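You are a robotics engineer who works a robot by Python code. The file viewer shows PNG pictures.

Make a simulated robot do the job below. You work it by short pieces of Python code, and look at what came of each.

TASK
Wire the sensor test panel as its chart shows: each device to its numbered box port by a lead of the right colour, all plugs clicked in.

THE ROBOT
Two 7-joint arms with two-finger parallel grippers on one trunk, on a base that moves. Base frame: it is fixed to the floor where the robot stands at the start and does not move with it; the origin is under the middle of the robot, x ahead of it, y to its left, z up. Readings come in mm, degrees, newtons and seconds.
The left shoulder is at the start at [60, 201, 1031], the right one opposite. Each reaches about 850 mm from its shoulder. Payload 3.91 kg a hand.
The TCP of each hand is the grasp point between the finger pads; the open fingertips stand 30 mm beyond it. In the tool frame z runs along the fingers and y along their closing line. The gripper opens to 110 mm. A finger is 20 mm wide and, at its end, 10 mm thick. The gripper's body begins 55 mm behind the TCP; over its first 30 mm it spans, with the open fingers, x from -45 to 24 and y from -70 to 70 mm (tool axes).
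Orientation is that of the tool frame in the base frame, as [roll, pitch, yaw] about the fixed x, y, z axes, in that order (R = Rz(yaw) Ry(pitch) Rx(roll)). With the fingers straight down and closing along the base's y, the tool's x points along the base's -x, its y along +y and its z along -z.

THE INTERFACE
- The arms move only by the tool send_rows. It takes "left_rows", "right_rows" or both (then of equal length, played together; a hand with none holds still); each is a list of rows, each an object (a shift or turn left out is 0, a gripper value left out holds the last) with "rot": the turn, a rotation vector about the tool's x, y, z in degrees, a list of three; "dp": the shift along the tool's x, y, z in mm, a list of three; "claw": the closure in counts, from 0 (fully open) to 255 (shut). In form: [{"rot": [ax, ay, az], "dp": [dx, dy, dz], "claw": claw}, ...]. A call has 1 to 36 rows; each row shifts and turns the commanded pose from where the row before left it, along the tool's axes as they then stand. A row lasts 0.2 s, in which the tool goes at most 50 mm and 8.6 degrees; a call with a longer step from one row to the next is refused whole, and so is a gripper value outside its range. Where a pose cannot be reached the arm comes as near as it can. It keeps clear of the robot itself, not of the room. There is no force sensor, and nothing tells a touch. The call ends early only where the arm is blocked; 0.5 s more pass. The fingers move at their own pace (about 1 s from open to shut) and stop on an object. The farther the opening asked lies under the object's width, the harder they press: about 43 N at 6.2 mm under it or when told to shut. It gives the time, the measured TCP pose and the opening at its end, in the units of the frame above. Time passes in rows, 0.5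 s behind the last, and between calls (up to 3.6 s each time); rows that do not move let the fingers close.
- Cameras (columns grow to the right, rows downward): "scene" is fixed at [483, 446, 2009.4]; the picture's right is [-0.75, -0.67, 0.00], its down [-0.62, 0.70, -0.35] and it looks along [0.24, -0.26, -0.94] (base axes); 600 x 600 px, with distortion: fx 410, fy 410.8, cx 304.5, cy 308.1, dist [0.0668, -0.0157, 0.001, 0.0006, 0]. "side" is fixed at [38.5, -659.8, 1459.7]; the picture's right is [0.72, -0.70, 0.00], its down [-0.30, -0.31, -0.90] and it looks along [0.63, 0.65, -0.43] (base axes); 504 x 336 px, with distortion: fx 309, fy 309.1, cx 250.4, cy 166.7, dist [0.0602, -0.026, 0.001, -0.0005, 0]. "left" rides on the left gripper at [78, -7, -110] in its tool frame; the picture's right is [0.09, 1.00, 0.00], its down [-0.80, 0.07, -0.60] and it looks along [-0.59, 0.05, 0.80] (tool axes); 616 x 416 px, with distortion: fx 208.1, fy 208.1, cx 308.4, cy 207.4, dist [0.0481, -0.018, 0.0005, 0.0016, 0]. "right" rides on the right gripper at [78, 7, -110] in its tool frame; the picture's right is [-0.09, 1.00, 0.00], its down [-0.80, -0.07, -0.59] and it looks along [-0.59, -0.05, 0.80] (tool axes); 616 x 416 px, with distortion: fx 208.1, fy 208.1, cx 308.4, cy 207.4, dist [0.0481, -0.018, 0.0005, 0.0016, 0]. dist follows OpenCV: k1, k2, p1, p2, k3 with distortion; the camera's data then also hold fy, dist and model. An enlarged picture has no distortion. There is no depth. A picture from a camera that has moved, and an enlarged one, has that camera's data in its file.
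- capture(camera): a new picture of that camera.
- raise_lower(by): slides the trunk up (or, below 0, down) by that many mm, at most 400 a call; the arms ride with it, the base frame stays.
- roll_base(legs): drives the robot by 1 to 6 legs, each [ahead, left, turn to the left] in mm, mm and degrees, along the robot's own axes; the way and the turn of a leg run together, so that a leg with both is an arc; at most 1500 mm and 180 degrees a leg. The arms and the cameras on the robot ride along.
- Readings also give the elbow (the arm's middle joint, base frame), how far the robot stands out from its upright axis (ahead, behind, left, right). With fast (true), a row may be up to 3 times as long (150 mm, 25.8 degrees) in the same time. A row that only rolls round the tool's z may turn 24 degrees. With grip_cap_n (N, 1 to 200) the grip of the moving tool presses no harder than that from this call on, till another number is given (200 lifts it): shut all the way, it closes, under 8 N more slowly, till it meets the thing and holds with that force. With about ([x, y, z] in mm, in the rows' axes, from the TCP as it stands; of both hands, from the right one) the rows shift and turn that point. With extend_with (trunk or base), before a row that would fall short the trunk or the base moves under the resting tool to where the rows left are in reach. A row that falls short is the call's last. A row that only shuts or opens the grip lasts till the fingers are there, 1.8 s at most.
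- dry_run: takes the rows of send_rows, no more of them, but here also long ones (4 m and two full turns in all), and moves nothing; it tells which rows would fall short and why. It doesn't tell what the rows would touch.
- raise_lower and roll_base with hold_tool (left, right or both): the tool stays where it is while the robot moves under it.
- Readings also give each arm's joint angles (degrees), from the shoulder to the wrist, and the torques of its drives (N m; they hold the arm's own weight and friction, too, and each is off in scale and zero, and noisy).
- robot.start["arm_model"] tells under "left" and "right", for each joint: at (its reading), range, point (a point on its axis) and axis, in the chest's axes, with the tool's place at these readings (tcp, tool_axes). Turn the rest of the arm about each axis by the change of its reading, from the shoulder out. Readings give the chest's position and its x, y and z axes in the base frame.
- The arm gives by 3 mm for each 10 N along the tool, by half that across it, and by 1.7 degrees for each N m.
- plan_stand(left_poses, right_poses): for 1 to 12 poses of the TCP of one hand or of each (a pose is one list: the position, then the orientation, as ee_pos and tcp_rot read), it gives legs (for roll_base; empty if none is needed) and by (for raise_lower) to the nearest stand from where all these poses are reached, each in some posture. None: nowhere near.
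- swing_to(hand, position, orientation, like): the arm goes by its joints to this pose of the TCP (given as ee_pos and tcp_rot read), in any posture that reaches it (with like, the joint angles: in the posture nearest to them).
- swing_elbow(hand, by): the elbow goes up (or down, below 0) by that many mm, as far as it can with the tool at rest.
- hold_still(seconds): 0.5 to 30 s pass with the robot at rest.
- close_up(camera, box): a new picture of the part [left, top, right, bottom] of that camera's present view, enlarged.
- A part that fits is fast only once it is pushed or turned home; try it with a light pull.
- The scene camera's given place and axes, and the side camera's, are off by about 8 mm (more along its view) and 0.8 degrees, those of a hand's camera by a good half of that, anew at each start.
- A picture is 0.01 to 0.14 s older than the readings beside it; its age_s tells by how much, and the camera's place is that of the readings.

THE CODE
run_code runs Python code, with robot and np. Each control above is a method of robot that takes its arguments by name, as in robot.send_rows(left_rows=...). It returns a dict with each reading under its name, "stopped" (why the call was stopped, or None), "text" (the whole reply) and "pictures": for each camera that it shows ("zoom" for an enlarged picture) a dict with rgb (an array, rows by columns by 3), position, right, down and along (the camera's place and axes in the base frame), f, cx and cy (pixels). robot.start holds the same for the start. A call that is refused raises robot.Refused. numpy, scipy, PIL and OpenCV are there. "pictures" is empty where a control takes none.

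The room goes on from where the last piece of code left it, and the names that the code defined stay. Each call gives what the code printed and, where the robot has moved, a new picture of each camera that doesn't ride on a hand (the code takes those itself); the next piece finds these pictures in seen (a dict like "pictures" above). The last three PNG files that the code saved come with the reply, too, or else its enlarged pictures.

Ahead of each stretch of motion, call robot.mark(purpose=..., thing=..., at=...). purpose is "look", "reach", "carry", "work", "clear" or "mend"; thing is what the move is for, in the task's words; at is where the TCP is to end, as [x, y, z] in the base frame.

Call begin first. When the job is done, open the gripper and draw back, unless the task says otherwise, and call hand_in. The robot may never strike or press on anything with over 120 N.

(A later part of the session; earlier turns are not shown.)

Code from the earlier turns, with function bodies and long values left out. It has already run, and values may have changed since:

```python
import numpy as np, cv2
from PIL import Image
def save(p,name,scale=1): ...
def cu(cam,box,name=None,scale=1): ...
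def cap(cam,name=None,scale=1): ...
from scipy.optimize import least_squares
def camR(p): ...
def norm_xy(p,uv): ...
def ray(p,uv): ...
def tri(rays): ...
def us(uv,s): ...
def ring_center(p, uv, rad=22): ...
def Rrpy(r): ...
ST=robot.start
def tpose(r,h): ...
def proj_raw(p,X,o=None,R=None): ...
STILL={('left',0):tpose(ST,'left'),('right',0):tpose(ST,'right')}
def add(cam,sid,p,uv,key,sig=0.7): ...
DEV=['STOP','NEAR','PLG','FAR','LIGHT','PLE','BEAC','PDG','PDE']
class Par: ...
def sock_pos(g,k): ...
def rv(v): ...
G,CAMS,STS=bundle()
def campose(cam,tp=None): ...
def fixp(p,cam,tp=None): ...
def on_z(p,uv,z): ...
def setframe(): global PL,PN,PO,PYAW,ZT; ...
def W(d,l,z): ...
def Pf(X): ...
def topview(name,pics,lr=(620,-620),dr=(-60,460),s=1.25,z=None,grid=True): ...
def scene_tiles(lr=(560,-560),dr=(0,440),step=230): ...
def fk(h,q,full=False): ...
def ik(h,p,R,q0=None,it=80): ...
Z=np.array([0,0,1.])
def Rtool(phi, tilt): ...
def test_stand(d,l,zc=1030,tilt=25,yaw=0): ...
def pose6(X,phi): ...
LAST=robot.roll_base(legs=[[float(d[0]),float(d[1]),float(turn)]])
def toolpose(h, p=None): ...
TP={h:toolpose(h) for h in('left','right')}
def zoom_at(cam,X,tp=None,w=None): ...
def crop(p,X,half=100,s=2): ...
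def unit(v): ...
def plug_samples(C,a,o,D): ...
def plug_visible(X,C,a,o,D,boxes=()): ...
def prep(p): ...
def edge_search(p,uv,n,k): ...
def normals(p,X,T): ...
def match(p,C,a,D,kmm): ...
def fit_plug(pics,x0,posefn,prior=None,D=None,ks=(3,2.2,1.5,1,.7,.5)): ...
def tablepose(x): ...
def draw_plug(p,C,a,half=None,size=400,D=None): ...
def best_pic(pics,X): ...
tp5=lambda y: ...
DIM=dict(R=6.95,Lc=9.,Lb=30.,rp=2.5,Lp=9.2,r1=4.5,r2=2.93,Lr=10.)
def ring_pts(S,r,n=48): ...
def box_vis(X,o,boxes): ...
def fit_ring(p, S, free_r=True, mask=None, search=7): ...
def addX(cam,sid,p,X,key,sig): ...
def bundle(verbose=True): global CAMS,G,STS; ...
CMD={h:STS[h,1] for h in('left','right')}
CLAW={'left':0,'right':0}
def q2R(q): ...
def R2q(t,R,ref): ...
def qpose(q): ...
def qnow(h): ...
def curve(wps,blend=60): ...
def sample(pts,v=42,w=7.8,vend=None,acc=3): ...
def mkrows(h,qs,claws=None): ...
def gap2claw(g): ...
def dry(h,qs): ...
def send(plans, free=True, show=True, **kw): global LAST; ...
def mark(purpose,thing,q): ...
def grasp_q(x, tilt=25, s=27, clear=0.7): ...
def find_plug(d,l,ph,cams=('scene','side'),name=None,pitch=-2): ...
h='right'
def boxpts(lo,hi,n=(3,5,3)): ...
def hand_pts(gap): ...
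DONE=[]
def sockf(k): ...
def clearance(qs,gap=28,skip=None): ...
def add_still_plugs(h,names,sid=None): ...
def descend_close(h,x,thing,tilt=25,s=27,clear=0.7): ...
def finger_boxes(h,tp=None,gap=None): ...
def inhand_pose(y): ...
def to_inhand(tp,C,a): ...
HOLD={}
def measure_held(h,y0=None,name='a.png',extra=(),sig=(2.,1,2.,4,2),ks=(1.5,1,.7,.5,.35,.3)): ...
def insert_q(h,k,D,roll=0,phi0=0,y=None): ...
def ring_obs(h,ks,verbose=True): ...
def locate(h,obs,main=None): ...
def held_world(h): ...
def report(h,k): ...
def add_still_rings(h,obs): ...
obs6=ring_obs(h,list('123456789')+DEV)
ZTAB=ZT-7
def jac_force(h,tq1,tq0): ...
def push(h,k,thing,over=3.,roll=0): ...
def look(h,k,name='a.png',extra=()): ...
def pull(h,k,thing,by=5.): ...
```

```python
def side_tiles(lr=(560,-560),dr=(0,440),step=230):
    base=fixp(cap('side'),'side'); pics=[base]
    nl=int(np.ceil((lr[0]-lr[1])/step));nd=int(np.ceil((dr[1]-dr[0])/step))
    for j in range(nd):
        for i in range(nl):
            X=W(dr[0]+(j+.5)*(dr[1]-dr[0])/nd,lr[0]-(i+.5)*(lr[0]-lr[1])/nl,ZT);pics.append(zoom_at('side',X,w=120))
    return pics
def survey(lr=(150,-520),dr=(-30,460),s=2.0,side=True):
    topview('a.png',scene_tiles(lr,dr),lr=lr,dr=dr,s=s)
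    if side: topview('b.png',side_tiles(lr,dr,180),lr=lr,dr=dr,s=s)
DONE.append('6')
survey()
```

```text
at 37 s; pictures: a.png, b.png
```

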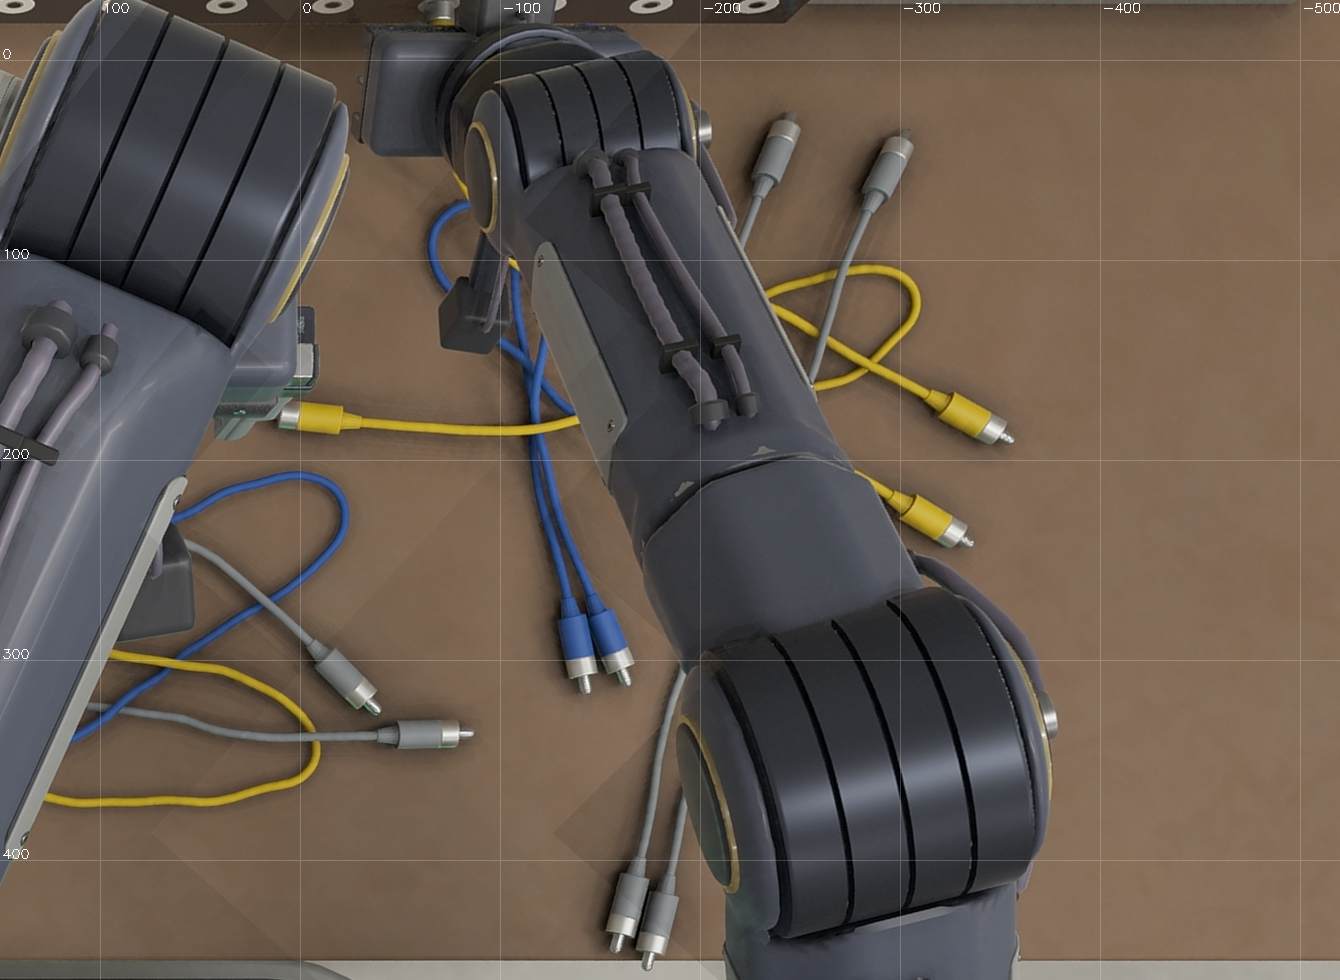

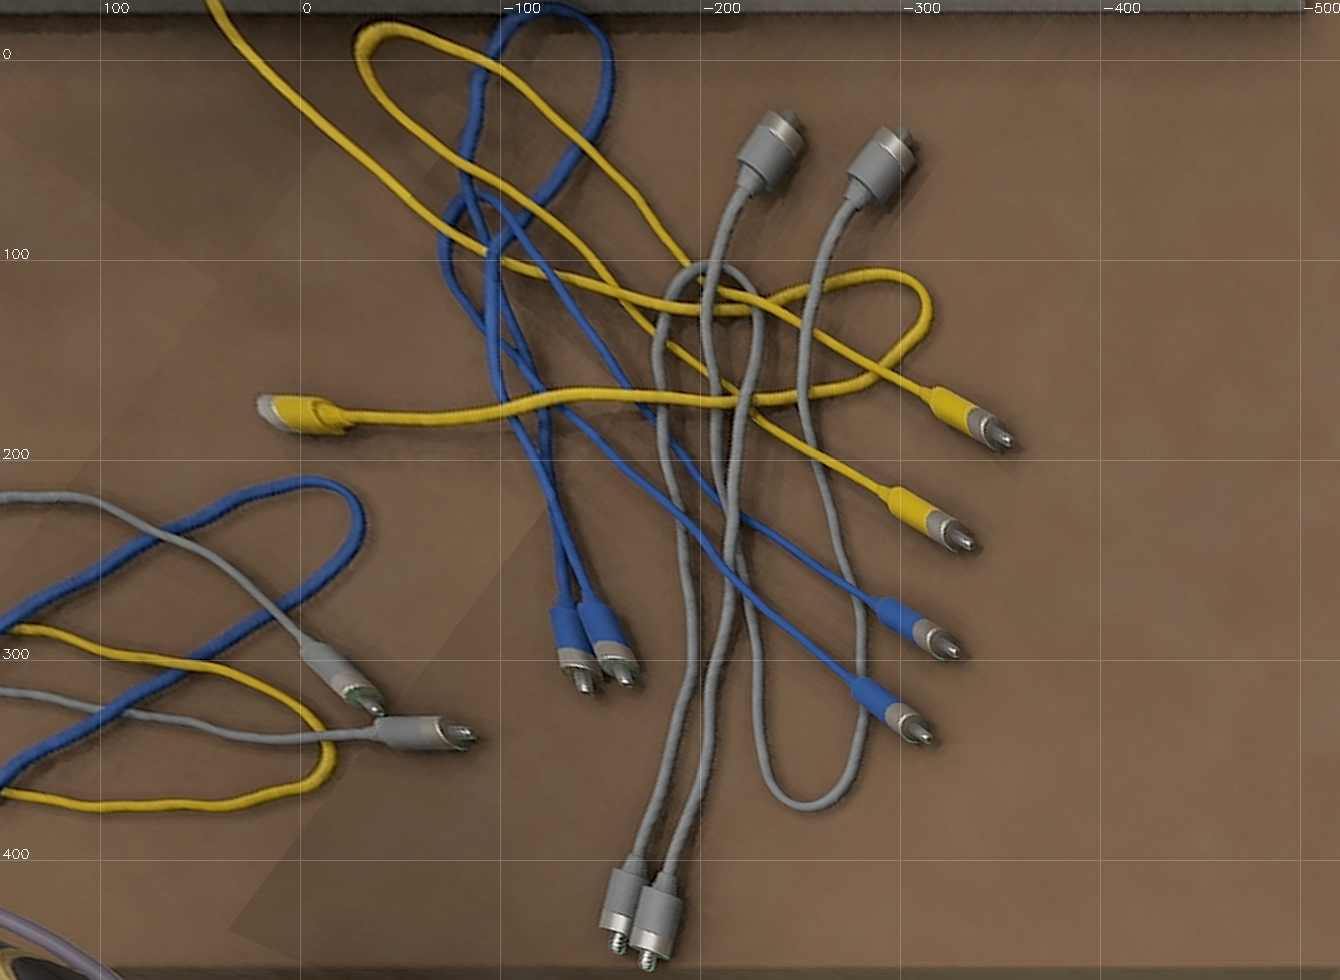

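```python
xp=find_plug(325,-295,-130,cams=('side',),name='a.png',pitch=-5)
qg=grasp_q(xp);qa=qg+[0,0,55,0,0,0];q0=qnow(h);print(qg)
def leave(q0): return [q0,q0+[12,0,32,0,0,0]]
qs=sample(curve(leave(q0)+[q0+[110,-50,75,-25,-4,0],qa+[-20,15,55,15,0,0],qa],blend=[15,70,50]));print(len(qs),clearance(qs,30),dry(h,qs))
save(zoom_at('side',W(200,-200,ZT),w=130),'b.png',2.6)
```

```text
plug [ 325.1 -295.8  806.3 -127.4   -1.7] {'n': 103, 'med': 0.241601203539026, 'good': 95}
[ 315.61 -283.32  830.62 -127.43   25.      0.  ]
20 {'fing-panel': (15.8, 0), 'fing-table': (55.3, 19), 'dome': (90.5, 1), 'plugs': (8.4, 0), 'body-panel': (32.8, 0), 'body-table': (126.0, 19)} every row is in reach
at 37 s; pictures: scene, side, a.png, b.png
```

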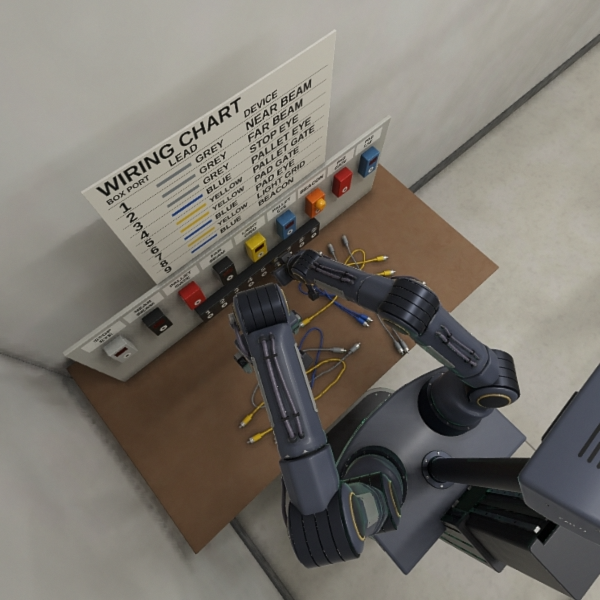

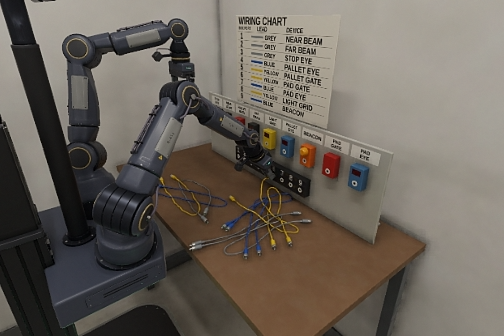

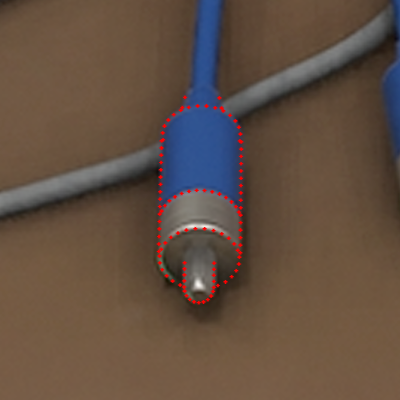

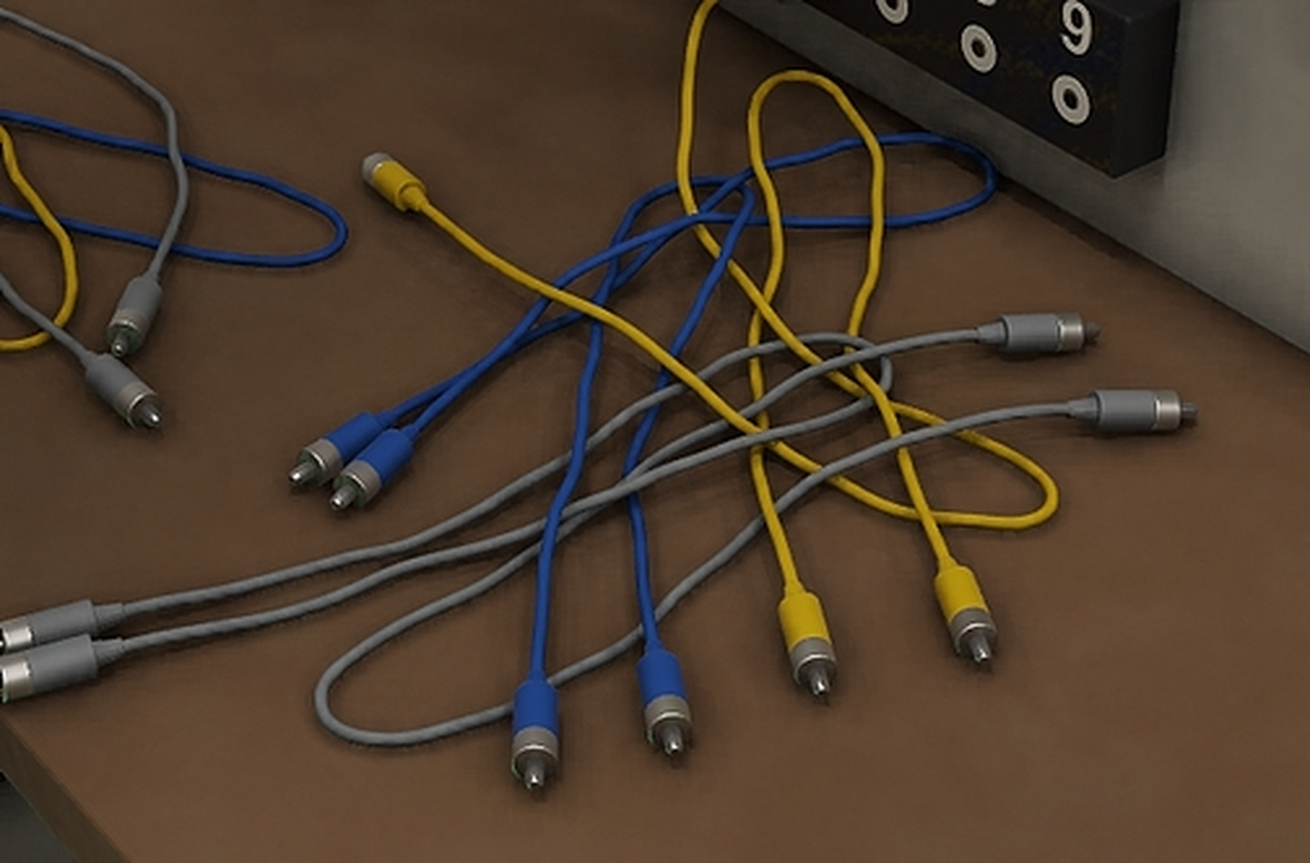

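```python
def release(h,thing,gap=26,off=(14,0,34)):
    q0=qnow(h);q1=q0+np.r_[off,0,0,0];qs=[q0]+list(sample(curve([q0,q1]),v=20,acc=2,vend=1.5))
    mark('clear',thing,q1);ok=send({h:(qs,[gap2claw(gap)]+[None]*(len(qs)-1))},free=True);CLAW[h]=gap2claw(gap);return ok
def seated(k,cams,name='c.png',fit=True):
    S=sock_pos(G,k);ps=[zoom_at(c,S-PN*14,TP.get(c)) for c in cams]
    for p,c in zip(ps,cams):
        if c in TP: p['boxes']=finger_boxes(c)
    def f(y): a=unit(PN+PL*np.radians(y[3])+Z*np.radians(y[4]));return S-PN*y[0]+PL*y[1]+Z*y[2],a
    out=[]
    for p in ps:
        y,q=fit_plug([p],np.zeros(5),f,prior=lambda y:y/np.array([3,.3,.3,1,1]),ks=(1.5,1,.7,.5));print('seated',k,np.round(y,2),q);out.append(draw_plug(p,*f(np.zeros(5))))
    Image.fromarray(np.hstack(out)).save(name)
release(h,'yellow plug in box port 6',gap=24)
q0=qnow(h)
qs=sample(curve([q0,q0+[90,-40,40,-22,-4,0],qa+[-20,15,55,15,0,0],qa],blend=[70,50]),acc=2);print(len(qs),clearance(qs,24),dry(h,qs))
mark('reach','blue lead, first plug',qg)
send({h:(qs,None)})
cap('right','b.png',2)
xh=find_plug(xp[0],xp[1],xp[3],cams=('right',),name='a.png',pitch=xp[4])
seated('6',('scene','side'))
```

```text
right t 38.3 rows 4 q [ 49.2 -50.  929.8  -0.1  30.9   0. ] err [-1.3 -0.3 -0.4 -0.  -0.1 -0.3] gap 23.8 J [-42  55 -40  81   7  27  13]
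18 {'fing-panel': (38.8, 0), 'fing-table': (55.3, 17), 'dome': (92.1, 0), 'plugs': (24.9, 0), 'body-panel': (54.0, 0), 'body-table': (126.0, 17)} every row is in reach
right t 43.2 rows 18 q [ 315.6 -283.3  885.6 -127.4   25.     0. ] err [-0.8  0.6 -0.   0.2  0.  -0.3] gap 23.8 J [-51  68 -82 112  29  56  92]
plug [ 326.6 -295.8  806.2 -129.8   -1.6] {'n': 89, 'med': 0.4663137200991533, 'good': 66}
seated 6 [ 0.1  -0.08  0.01  0.68  1.39] {'n': 93, 'med': 0.26019148363901146, 'good': 89}
seated 6 [-0.02 -0.07 -0.17  0.41  0.45] {'n': 103, 'med': 0.21195211504550726, 'good': 91}
at 46 s; pictures: scene, side, b.png, a.png, c.png
```

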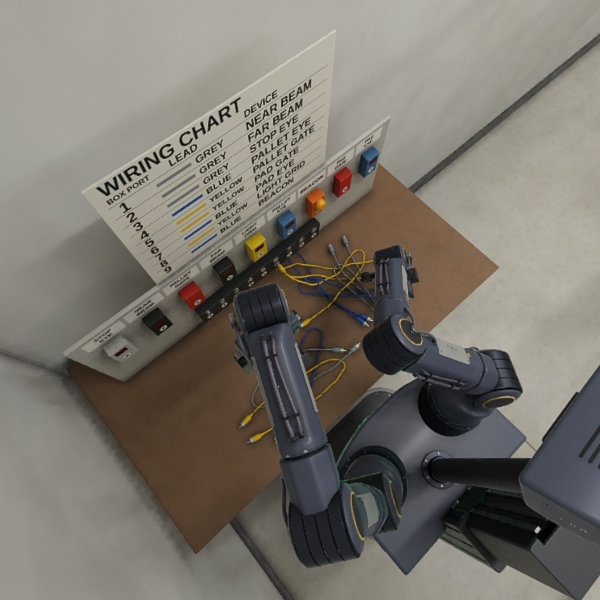

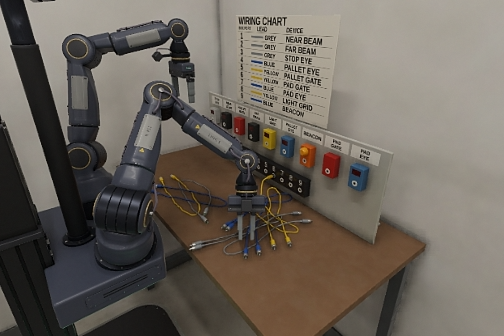

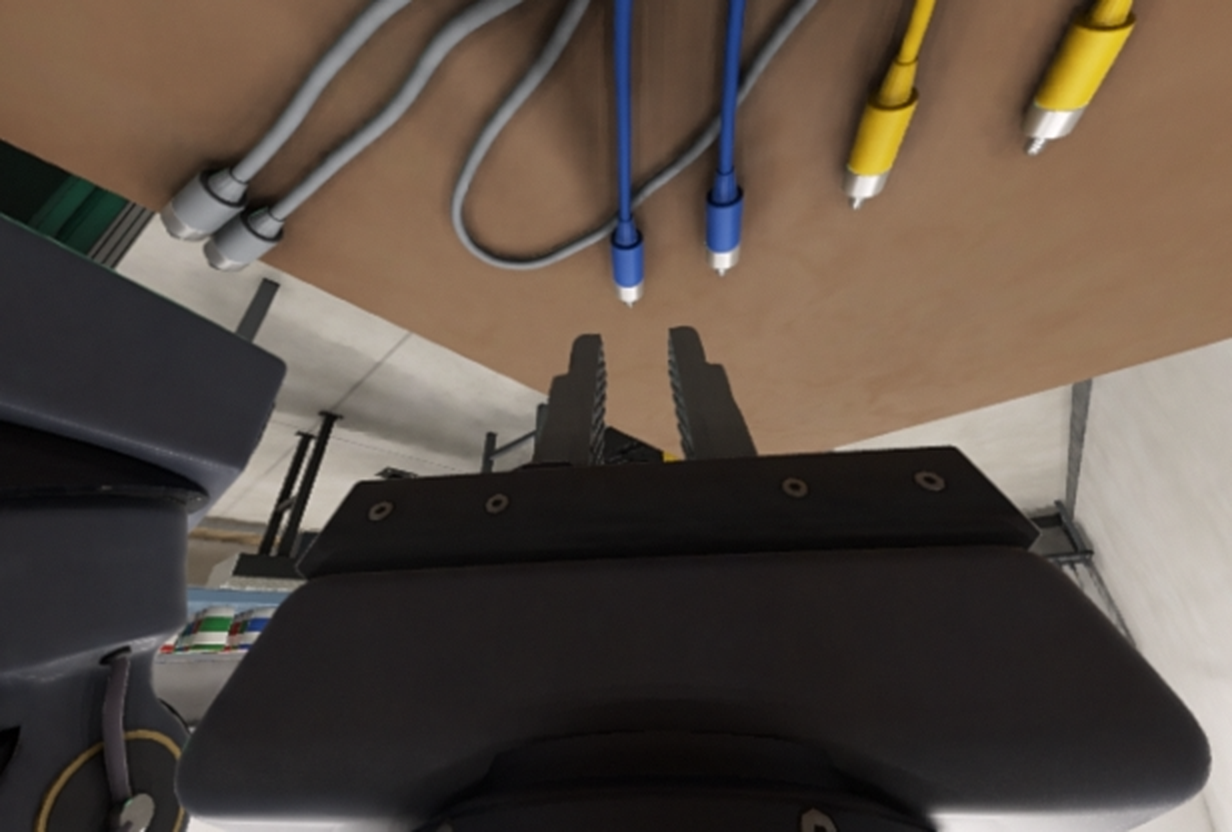

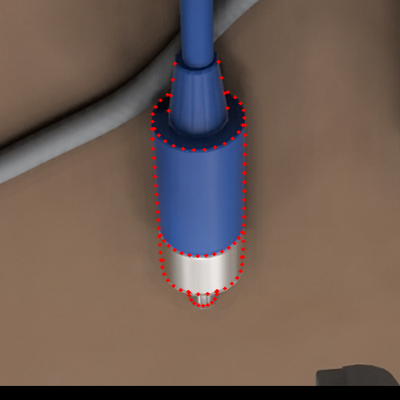

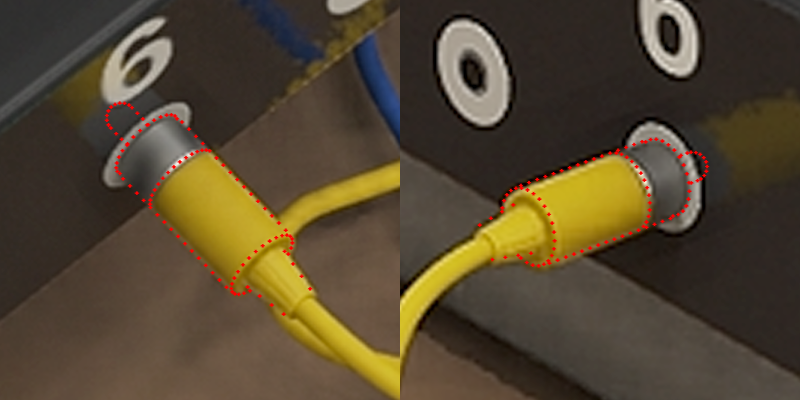

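```python
def footprint(h,x,tilt=25,s=27,gap=24,name='a.png',clear=.7,cam=None):
    qg=grasp_q(x,tilt,s,clear);t,R=qpose(qg);C,a=tablepose(x);cam=cam or h
    p=zoom_at(cam,C-a*22,TP.get(cam),w=130 if cam in TP else None)
    f=unit([a[0],a[1],0]);lf=np.cross(Z,f);c=C-a*22;sc=8;g=np.arange(-45,45,1/sc);U,V=np.meshgrid(g,g)
    X=np.array([c[0],c[1],ZTAB+4.5])-U.reshape(-1,1)*lf-V.reshape(-1,1)*f
    uv=proj_raw(p,X).reshape(U.shape+(2,)).astype(np.float32);im=cv2.remap(p['rgb'],uv[...,0],uv[...,1],cv2.INTER_CUBIC)
    for sg in(1,-1):
        k=np.tan(np.radians(tilt));e=(t+R@[9.8,0,29.7]-c)@f;hh=4.5
        pts=[(sg*gap/2,e-hh*k),(sg*(gap/2+10),e-hh*k),(sg*(gap/2+10),e+hh/k),(sg*gap/2,e+hh/k)]
        cv2.polylines(im,[np.array([[(45-u)*sc,(45-v)*sc] for u,v in pts],np.int32)],True,(0,255,0),1)
    Image.fromarray(im).save(name)
footprint(h,xh,s=25,gap=21)
```

```text
at 50 s; pictures: a.png
```

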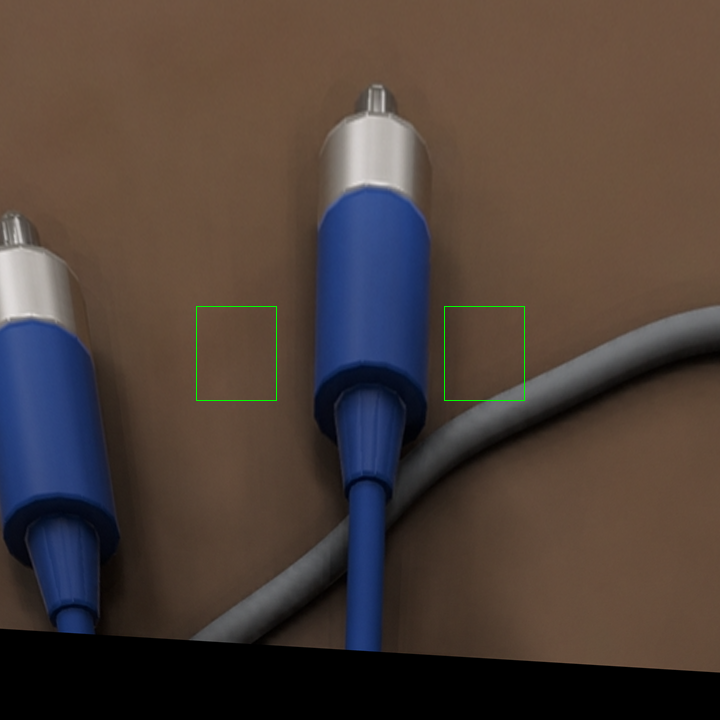

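```python
for i in range(2):
    x2=find_plug(xh[0],xh[1],xh[3],cams=('right',),pitch=xh[4],name='a.png')
x3=find_plug(xh[0],xh[1],xh[3],cams=('side',),pitch=xh[4],name='b.png')
r=robot.capture(camera='right');print(r['text'],r.keys());print(Pf(r['pictures']['right']['position']),Pf(campose('right',TP[h])[0]))
```

```text
plug [ 327.  -294.2  806.2 -131.6   -1.6] {'n': 92, 'med': 0.3992259897212925, 'good': 59}
plug [ 327.1 -294.3  806.3 -131.7   -0.9] {'n': 95, 'med': 0.41425869418878475, 'good': 70}
plug [ 325.3 -293.2  806.5 -131.5   -2.4] {'n': 107, 'med': 0.22266642066583575, 'good': 104}
taken dict_keys(['stopped', 'text', 'taken', 'pictures'])
[ 237.3  -193.33  951.1 ] [ 243.48 -191.14  955.3 ]
at 52 s; pictures: a.png, b.png
```

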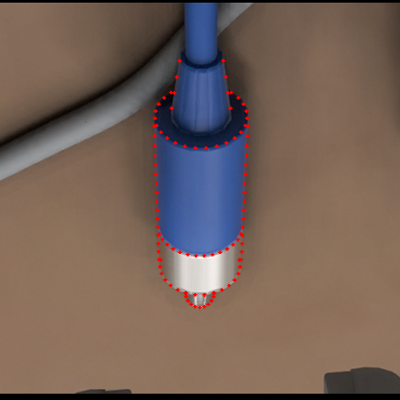

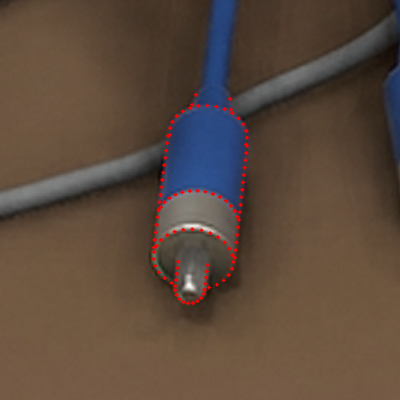

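```python
def descend_close(h,x,thing,tilt=25,s=27,clear=0.7,gap=None):
    CMD[h]=TP[h];q0=qnow(h);qg=grasp_q(x,tilt,s,clear);qg[3]+=360*round((q0[3]-qg[3])/360)
    qs=list(sample(curve([q0,qg+[0,0,min(24,(q0[2]-qg[2])/2),0,0,0],qg],blend=10),v=24,acc=2,vend=3))
    mark('reach',thing,qg)
    ok=send({h:(qs+[qg],[None if gap is None else gap2claw(gap)]+[None]*(len(qs)-1)+[255])},free=False)
    y=to_inhand(qpose(qg),*tablepose(x));y[1]=0;y[4]=0;HOLD[h]=y;print('expected',y);return ok
xh=find_plug(x2[0],x2[1],x2[3],cams=('right',),pitch=x2[4])
descend_close(h,xh,'blue lead, first plug',s=24.5,gap=20)
measure_held(h,ks=(2.5,1.5,1,.7,.5,.35,.3))
qi=insert_q(h,'7',28);q0=qnow(h);print(qi)
qs=sample(curve([q0,q0+[-4,6,45,0,0,0],[235,-165,ZTAB+150,-72,25,0],qi+[50,4,18,-10,0,0],qi],blend=[25,70,40]),v=36)
print(len(qs),clearance(qs,14),dry(h,qs))
```

```text
plug [ 327.  -294.3  806.5 -131.6   -0.9] {'n': 90, 'med': 0.43014129477887125, 'good': 71}
right t 53.6 rows 5 q [ 318.3 -284.4  830.6 -131.6   25.     0. ] err [ 0.2  1.3  2.2 -0.   0.3 -0.3] gap 12.8 J [-45  72 -76 112  35  51  94]
expected [-15.22   0.    34.01  25.86   0.  ]
held [-12.42  -0.23  34.56  27.92  -0.7 ] change [ 2.81 -0.23  0.55  2.06 -0.7 ] {'n': 61, 'med': 0.6332082825083524, 'good': 46}
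[  55.15 -100.11  898.63    0.7    27.92    0.  ]
20 {'fing-panel': (32.1, 19), 'fing-table': (12.2, 0), 'dome': (67.1, 19), 'plugs': (24.3, 19), 'body-panel': (43.7, 19), 'body-table': (82.9, 0)} every row is in reach
at 54 s; pictures: scene, side, a.png
```

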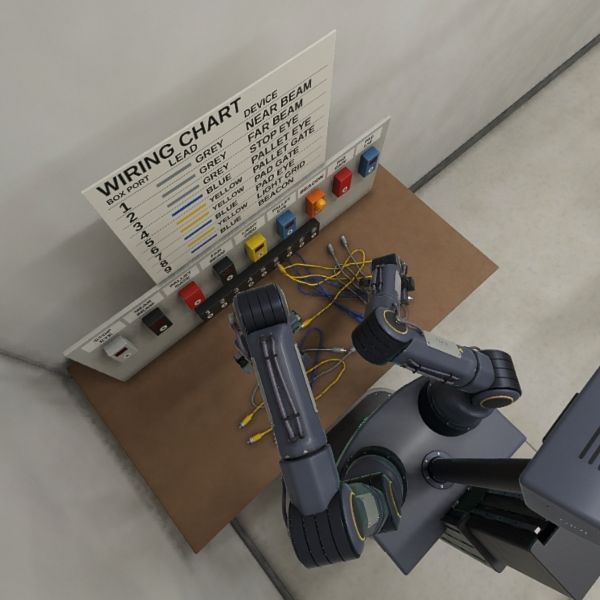

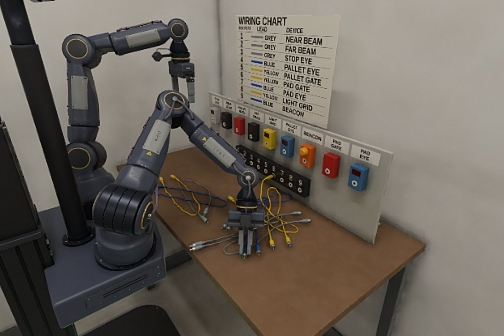

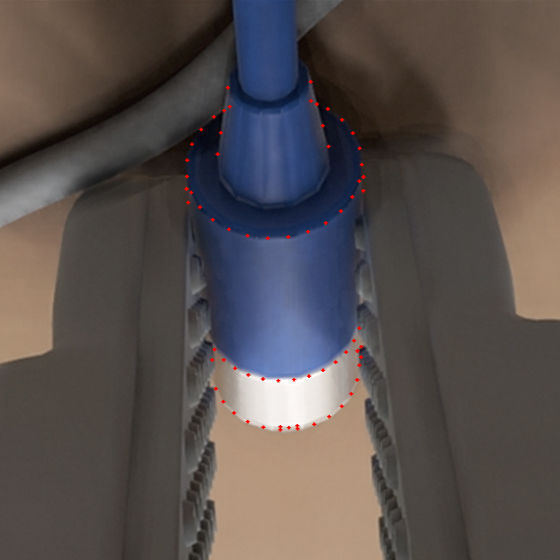

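```python
mark('carry','blue lead to box port 7',qi)
send({h:(qs,None)})
cap(h,'b.png',2)
def prealign(h,k,extra=(),name='a.png'):
    row=DEV if k in DEV else list('123456789');i=row.index(k)
    obs=ring_obs(h,[x for j,x in enumerate(row) if abs(j-i)<=4 and x not in DONE],verbose=False);print('rings',[(o[0],round(o[3],2),o[4]) for o in obs])
    locate(h,obs,k);measure_held(h,name=name,extra=extra);report(h,k);return obs
obs=prealign(h,'7')
y,im=measure_held(h,extra=('side',));report(h,'7')
```

```text
right t 58.8 rows 20 q [  55.2 -100.1  898.6    0.7   27.9    0. ] err [-0.9 -0.7  0.1 -0.2  0.2  0.1] gap 12.7 J [-33  53 -34  85   4  24   8]
rings [('3', np.float64(9.52), 48), ('4', np.float64(9.52), 48), ('5', np.float64(9.51), 48), ('7', np.float64(9.47), 30), ('8', np.float64(9.47), 32), ('9', np.float64(9.47), 48)]
locate: shift (d,l,z) [ 0.75  0.02 -0.11] rot [ 0.03  0.01 -0.03] rms 0.5
held [-12.91  -0.26  34.91  26.78  -0.64] change [-0.5  -0.03  0.36 -1.14  0.06] {'n': 59, 'med': 0.3922338300046607, 'good': 49}
face (d,l,z) [27.55 -0.44 -0.1 ] tip [18.35 -0.45  0.1 ] yaw -0.1 pitch 1.3
held [-13.83  -0.25  36.29  26.41  -0.61] change [-0.91  0.01  1.38 -0.36  0.03] {'n': 107, 'med': 0.36228161091266486, 'good': 89}
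face (d,l,z) [26.1  -0.42 -0.88] tip [16.9  -0.43 -0.62] yaw -0.0 pitch 1.6
at 59 s; pictures: scene, side, b.png, a.png
```

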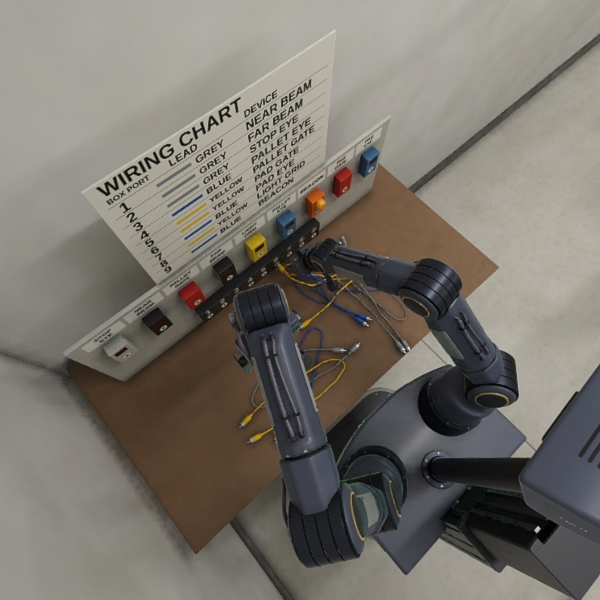

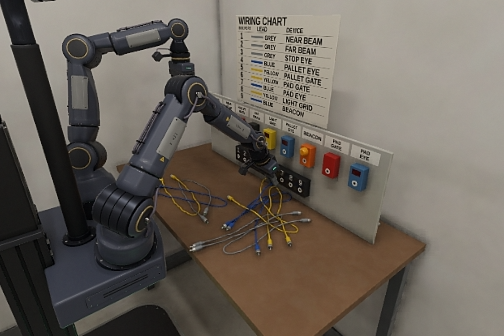

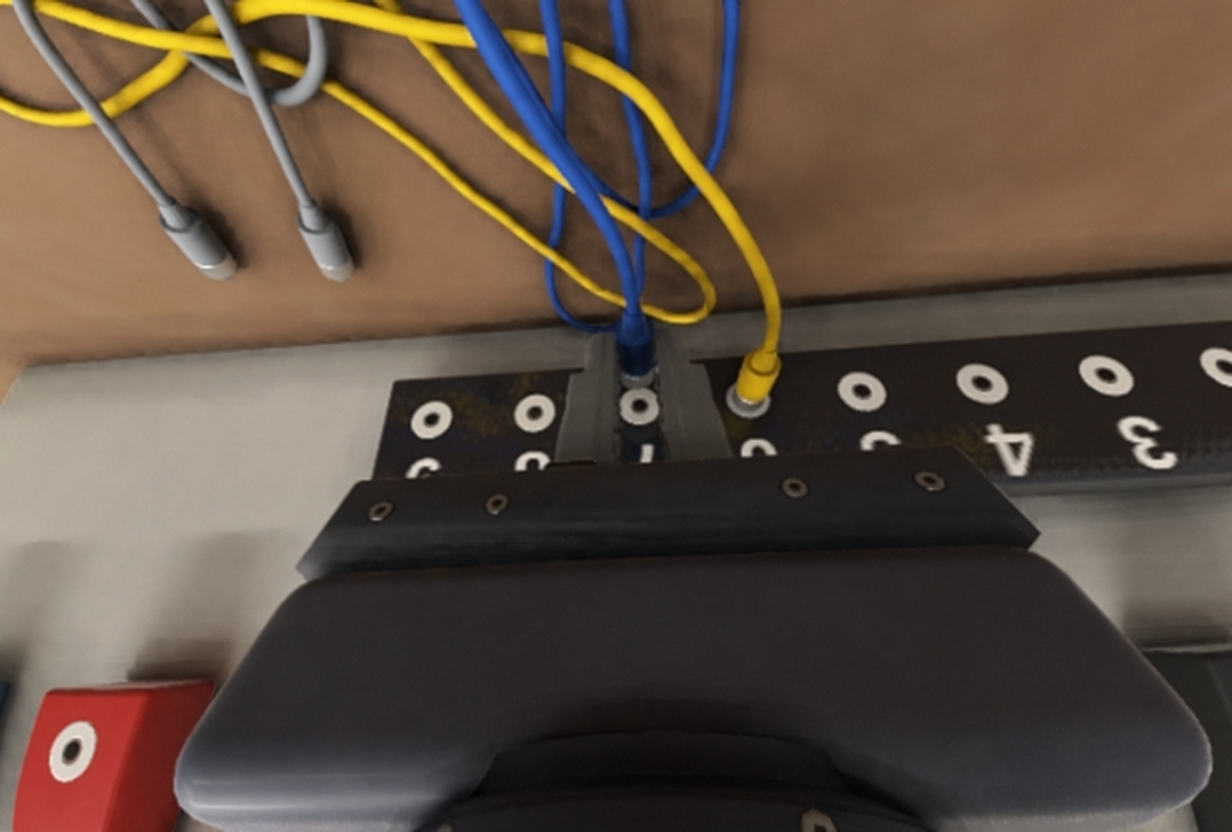

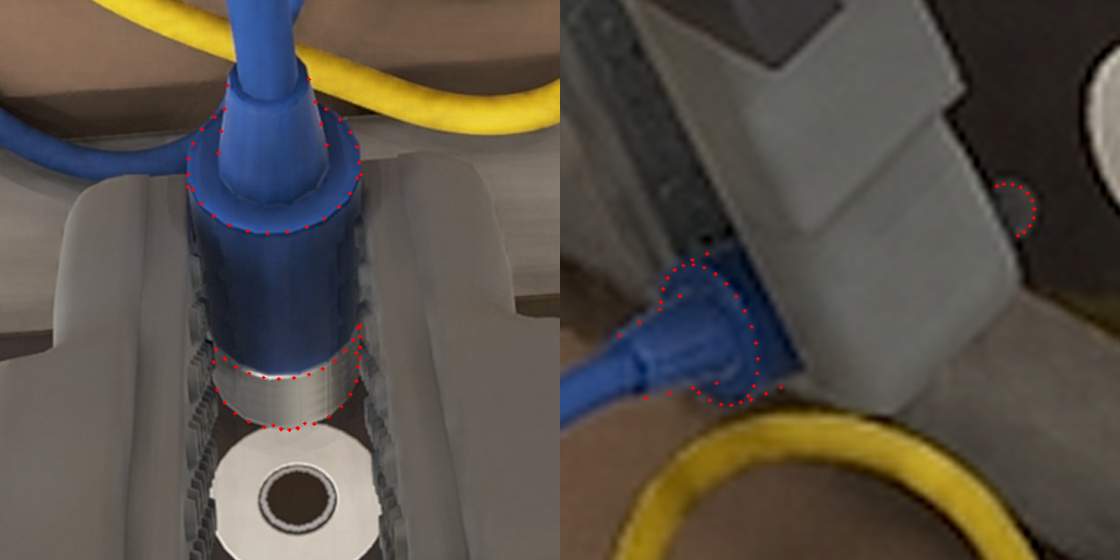

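```python
DIM['R']=7.0
push(h,'7','blue plug into box port 7',over=3)
f1=look(h,'7',extra=('side',),name='a.png')
q0=qnow(h);tq0=LAST[h+'_joint torques'];mark('work','press the blue plug home in box port 7',q0+[-4,0,0,0,0,0])
send({h:([q0+[-2,0,0,0,0,0],q0+[-4,0,0,0,0,0]],None)},free=False);print(jac_force(h,LAST[h+'_joint torques'],tq0))
f2=look(h,'7',extra=('side',),name='b.png')
```

```text
right t 60.6 rows 9 q [  25.5 -100.1  900.3    0.6   26.4   -0. ] err [ 3.   0.9 -0.3 -0.1 -0.2 -0.1] gap 12.8 J [-30  56 -32  76   4  31   8]
force by torques (n,l,z) [4.8 1.1 0. ]
rings ['3', '4', '5', '8', '9']
locate: shift (d,l,z) [ 1.23 -0.44  0.54] rot [-0.02  0.01 -0.12] rms 0.41
held [-13.7   -0.3   36.46  26.66  -0.68] change [ 0.12 -0.05  0.17  0.24 -0.07] {'n': 108, 'med': 0.3192250097707026, 'good': 84}
face (d,l,z) [ 0.43 -0.03  0.02] tip [-8.77 -0.08 -0.05] yaw -0.3 pitch -0.4
right t 61.6 rows 2 q [  21.5 -100.1  900.3    0.6   26.4   -0. ] err [ 5.6  0.4  1.  -0.1 -0.6 -0.2] gap 12.7 J [-30  56 -32  75   4  32   7]
[ 5.5 -0.2  1.8]
rings ['3', '4', '5', '8', '9']
locate: shift (d,l,z) [ 2.72 -0.16 -0.23] rot [-0.02  0.02 -0.06] rms 0.39
held [-13.54  -0.16  36.47  26.96  -0.46] change [0.16 0.14 0.01 0.3  0.22] {'n': 108, 'med': 0.3703989854952652, 'good': 85}
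face (d,l,z) [ 0.01  0.06 -0.06] tip [-9.18  0.06 -0.22] yaw -0.0 pitch -1.0
at 63 s; pictures: scene, side, a.png, b.png
```

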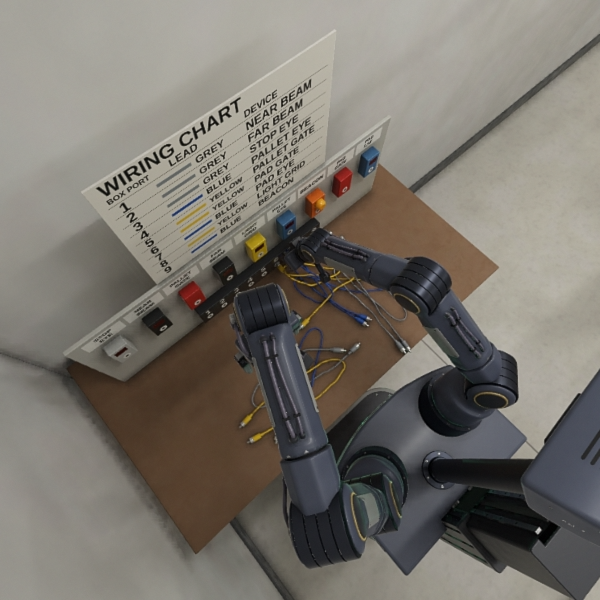

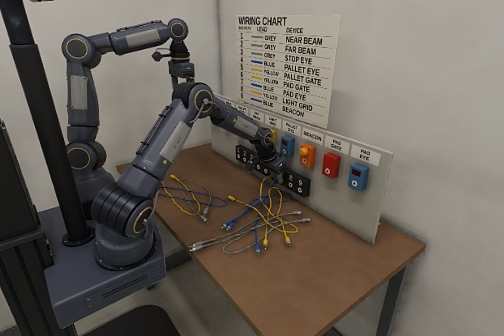

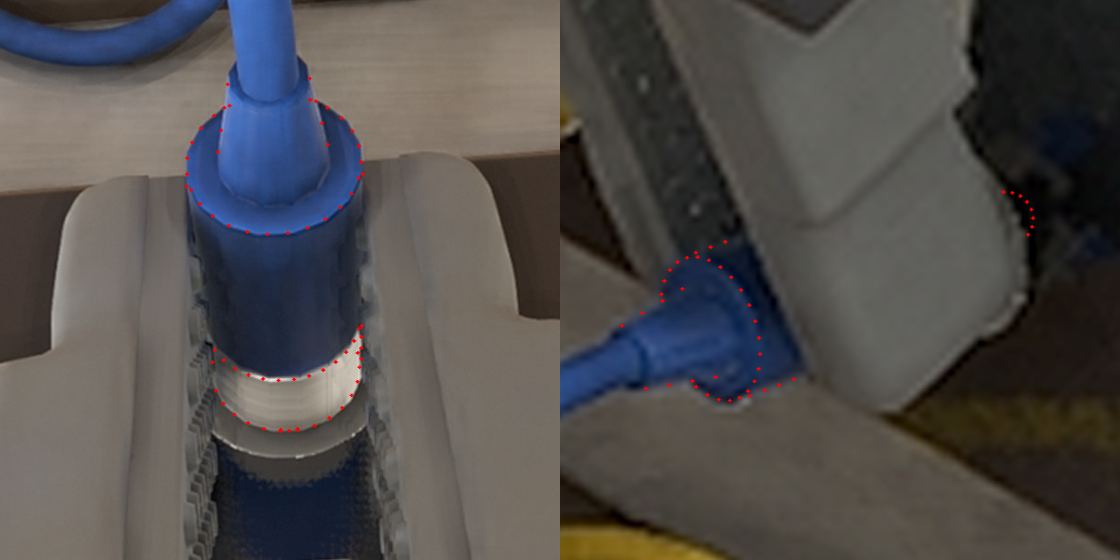

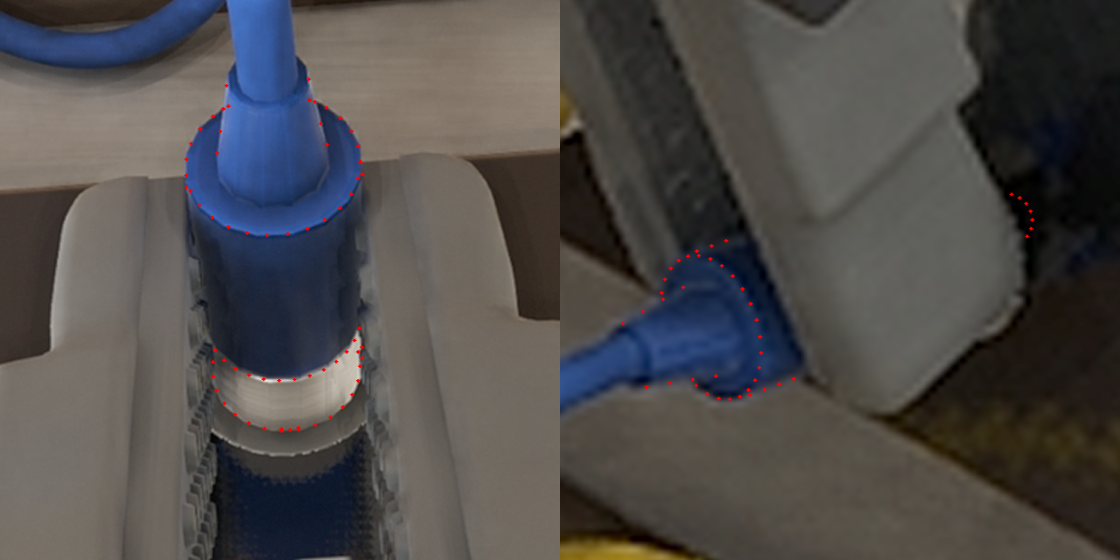

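```python
pull(h,'7','light pull on the blue plug in box port 7',7+3.2)
look(h,'7',extra=('side',),name='c.png')
DONE.append('7')
survey()
```

```text
right t 63.5 rows 2 q [  31.7 -100.1  900.3    0.6   26.4   -0. ] err [-3.5  0.2 -0.5 -0.1  0.7  0. ] gap 12.7 J [-30  55 -32  77   4  29   8]
force change by torques (n,l,z) [-18.9  -0.1   2.6]
rings ['3', '4', '5', '8', '9']
locate: shift (d,l,z) [-0.67 -0.13  0.26] rot [ 0.01 -0.01 -0.01] rms 0.43
held [-13.83  -0.2   36.64  26.57  -0.55] change [-0.29 -0.04  0.17 -0.39 -0.09] {'n': 108, 'med': 0.4660435367410901, 'good': 81}
face (d,l,z) [-0.27  0.01 -0.13] tip [-9.47  0.01 -0.08] yaw -0.0 pitch 0.3
at 65 s; pictures: scene, side, c.png, a.png, b.png
```

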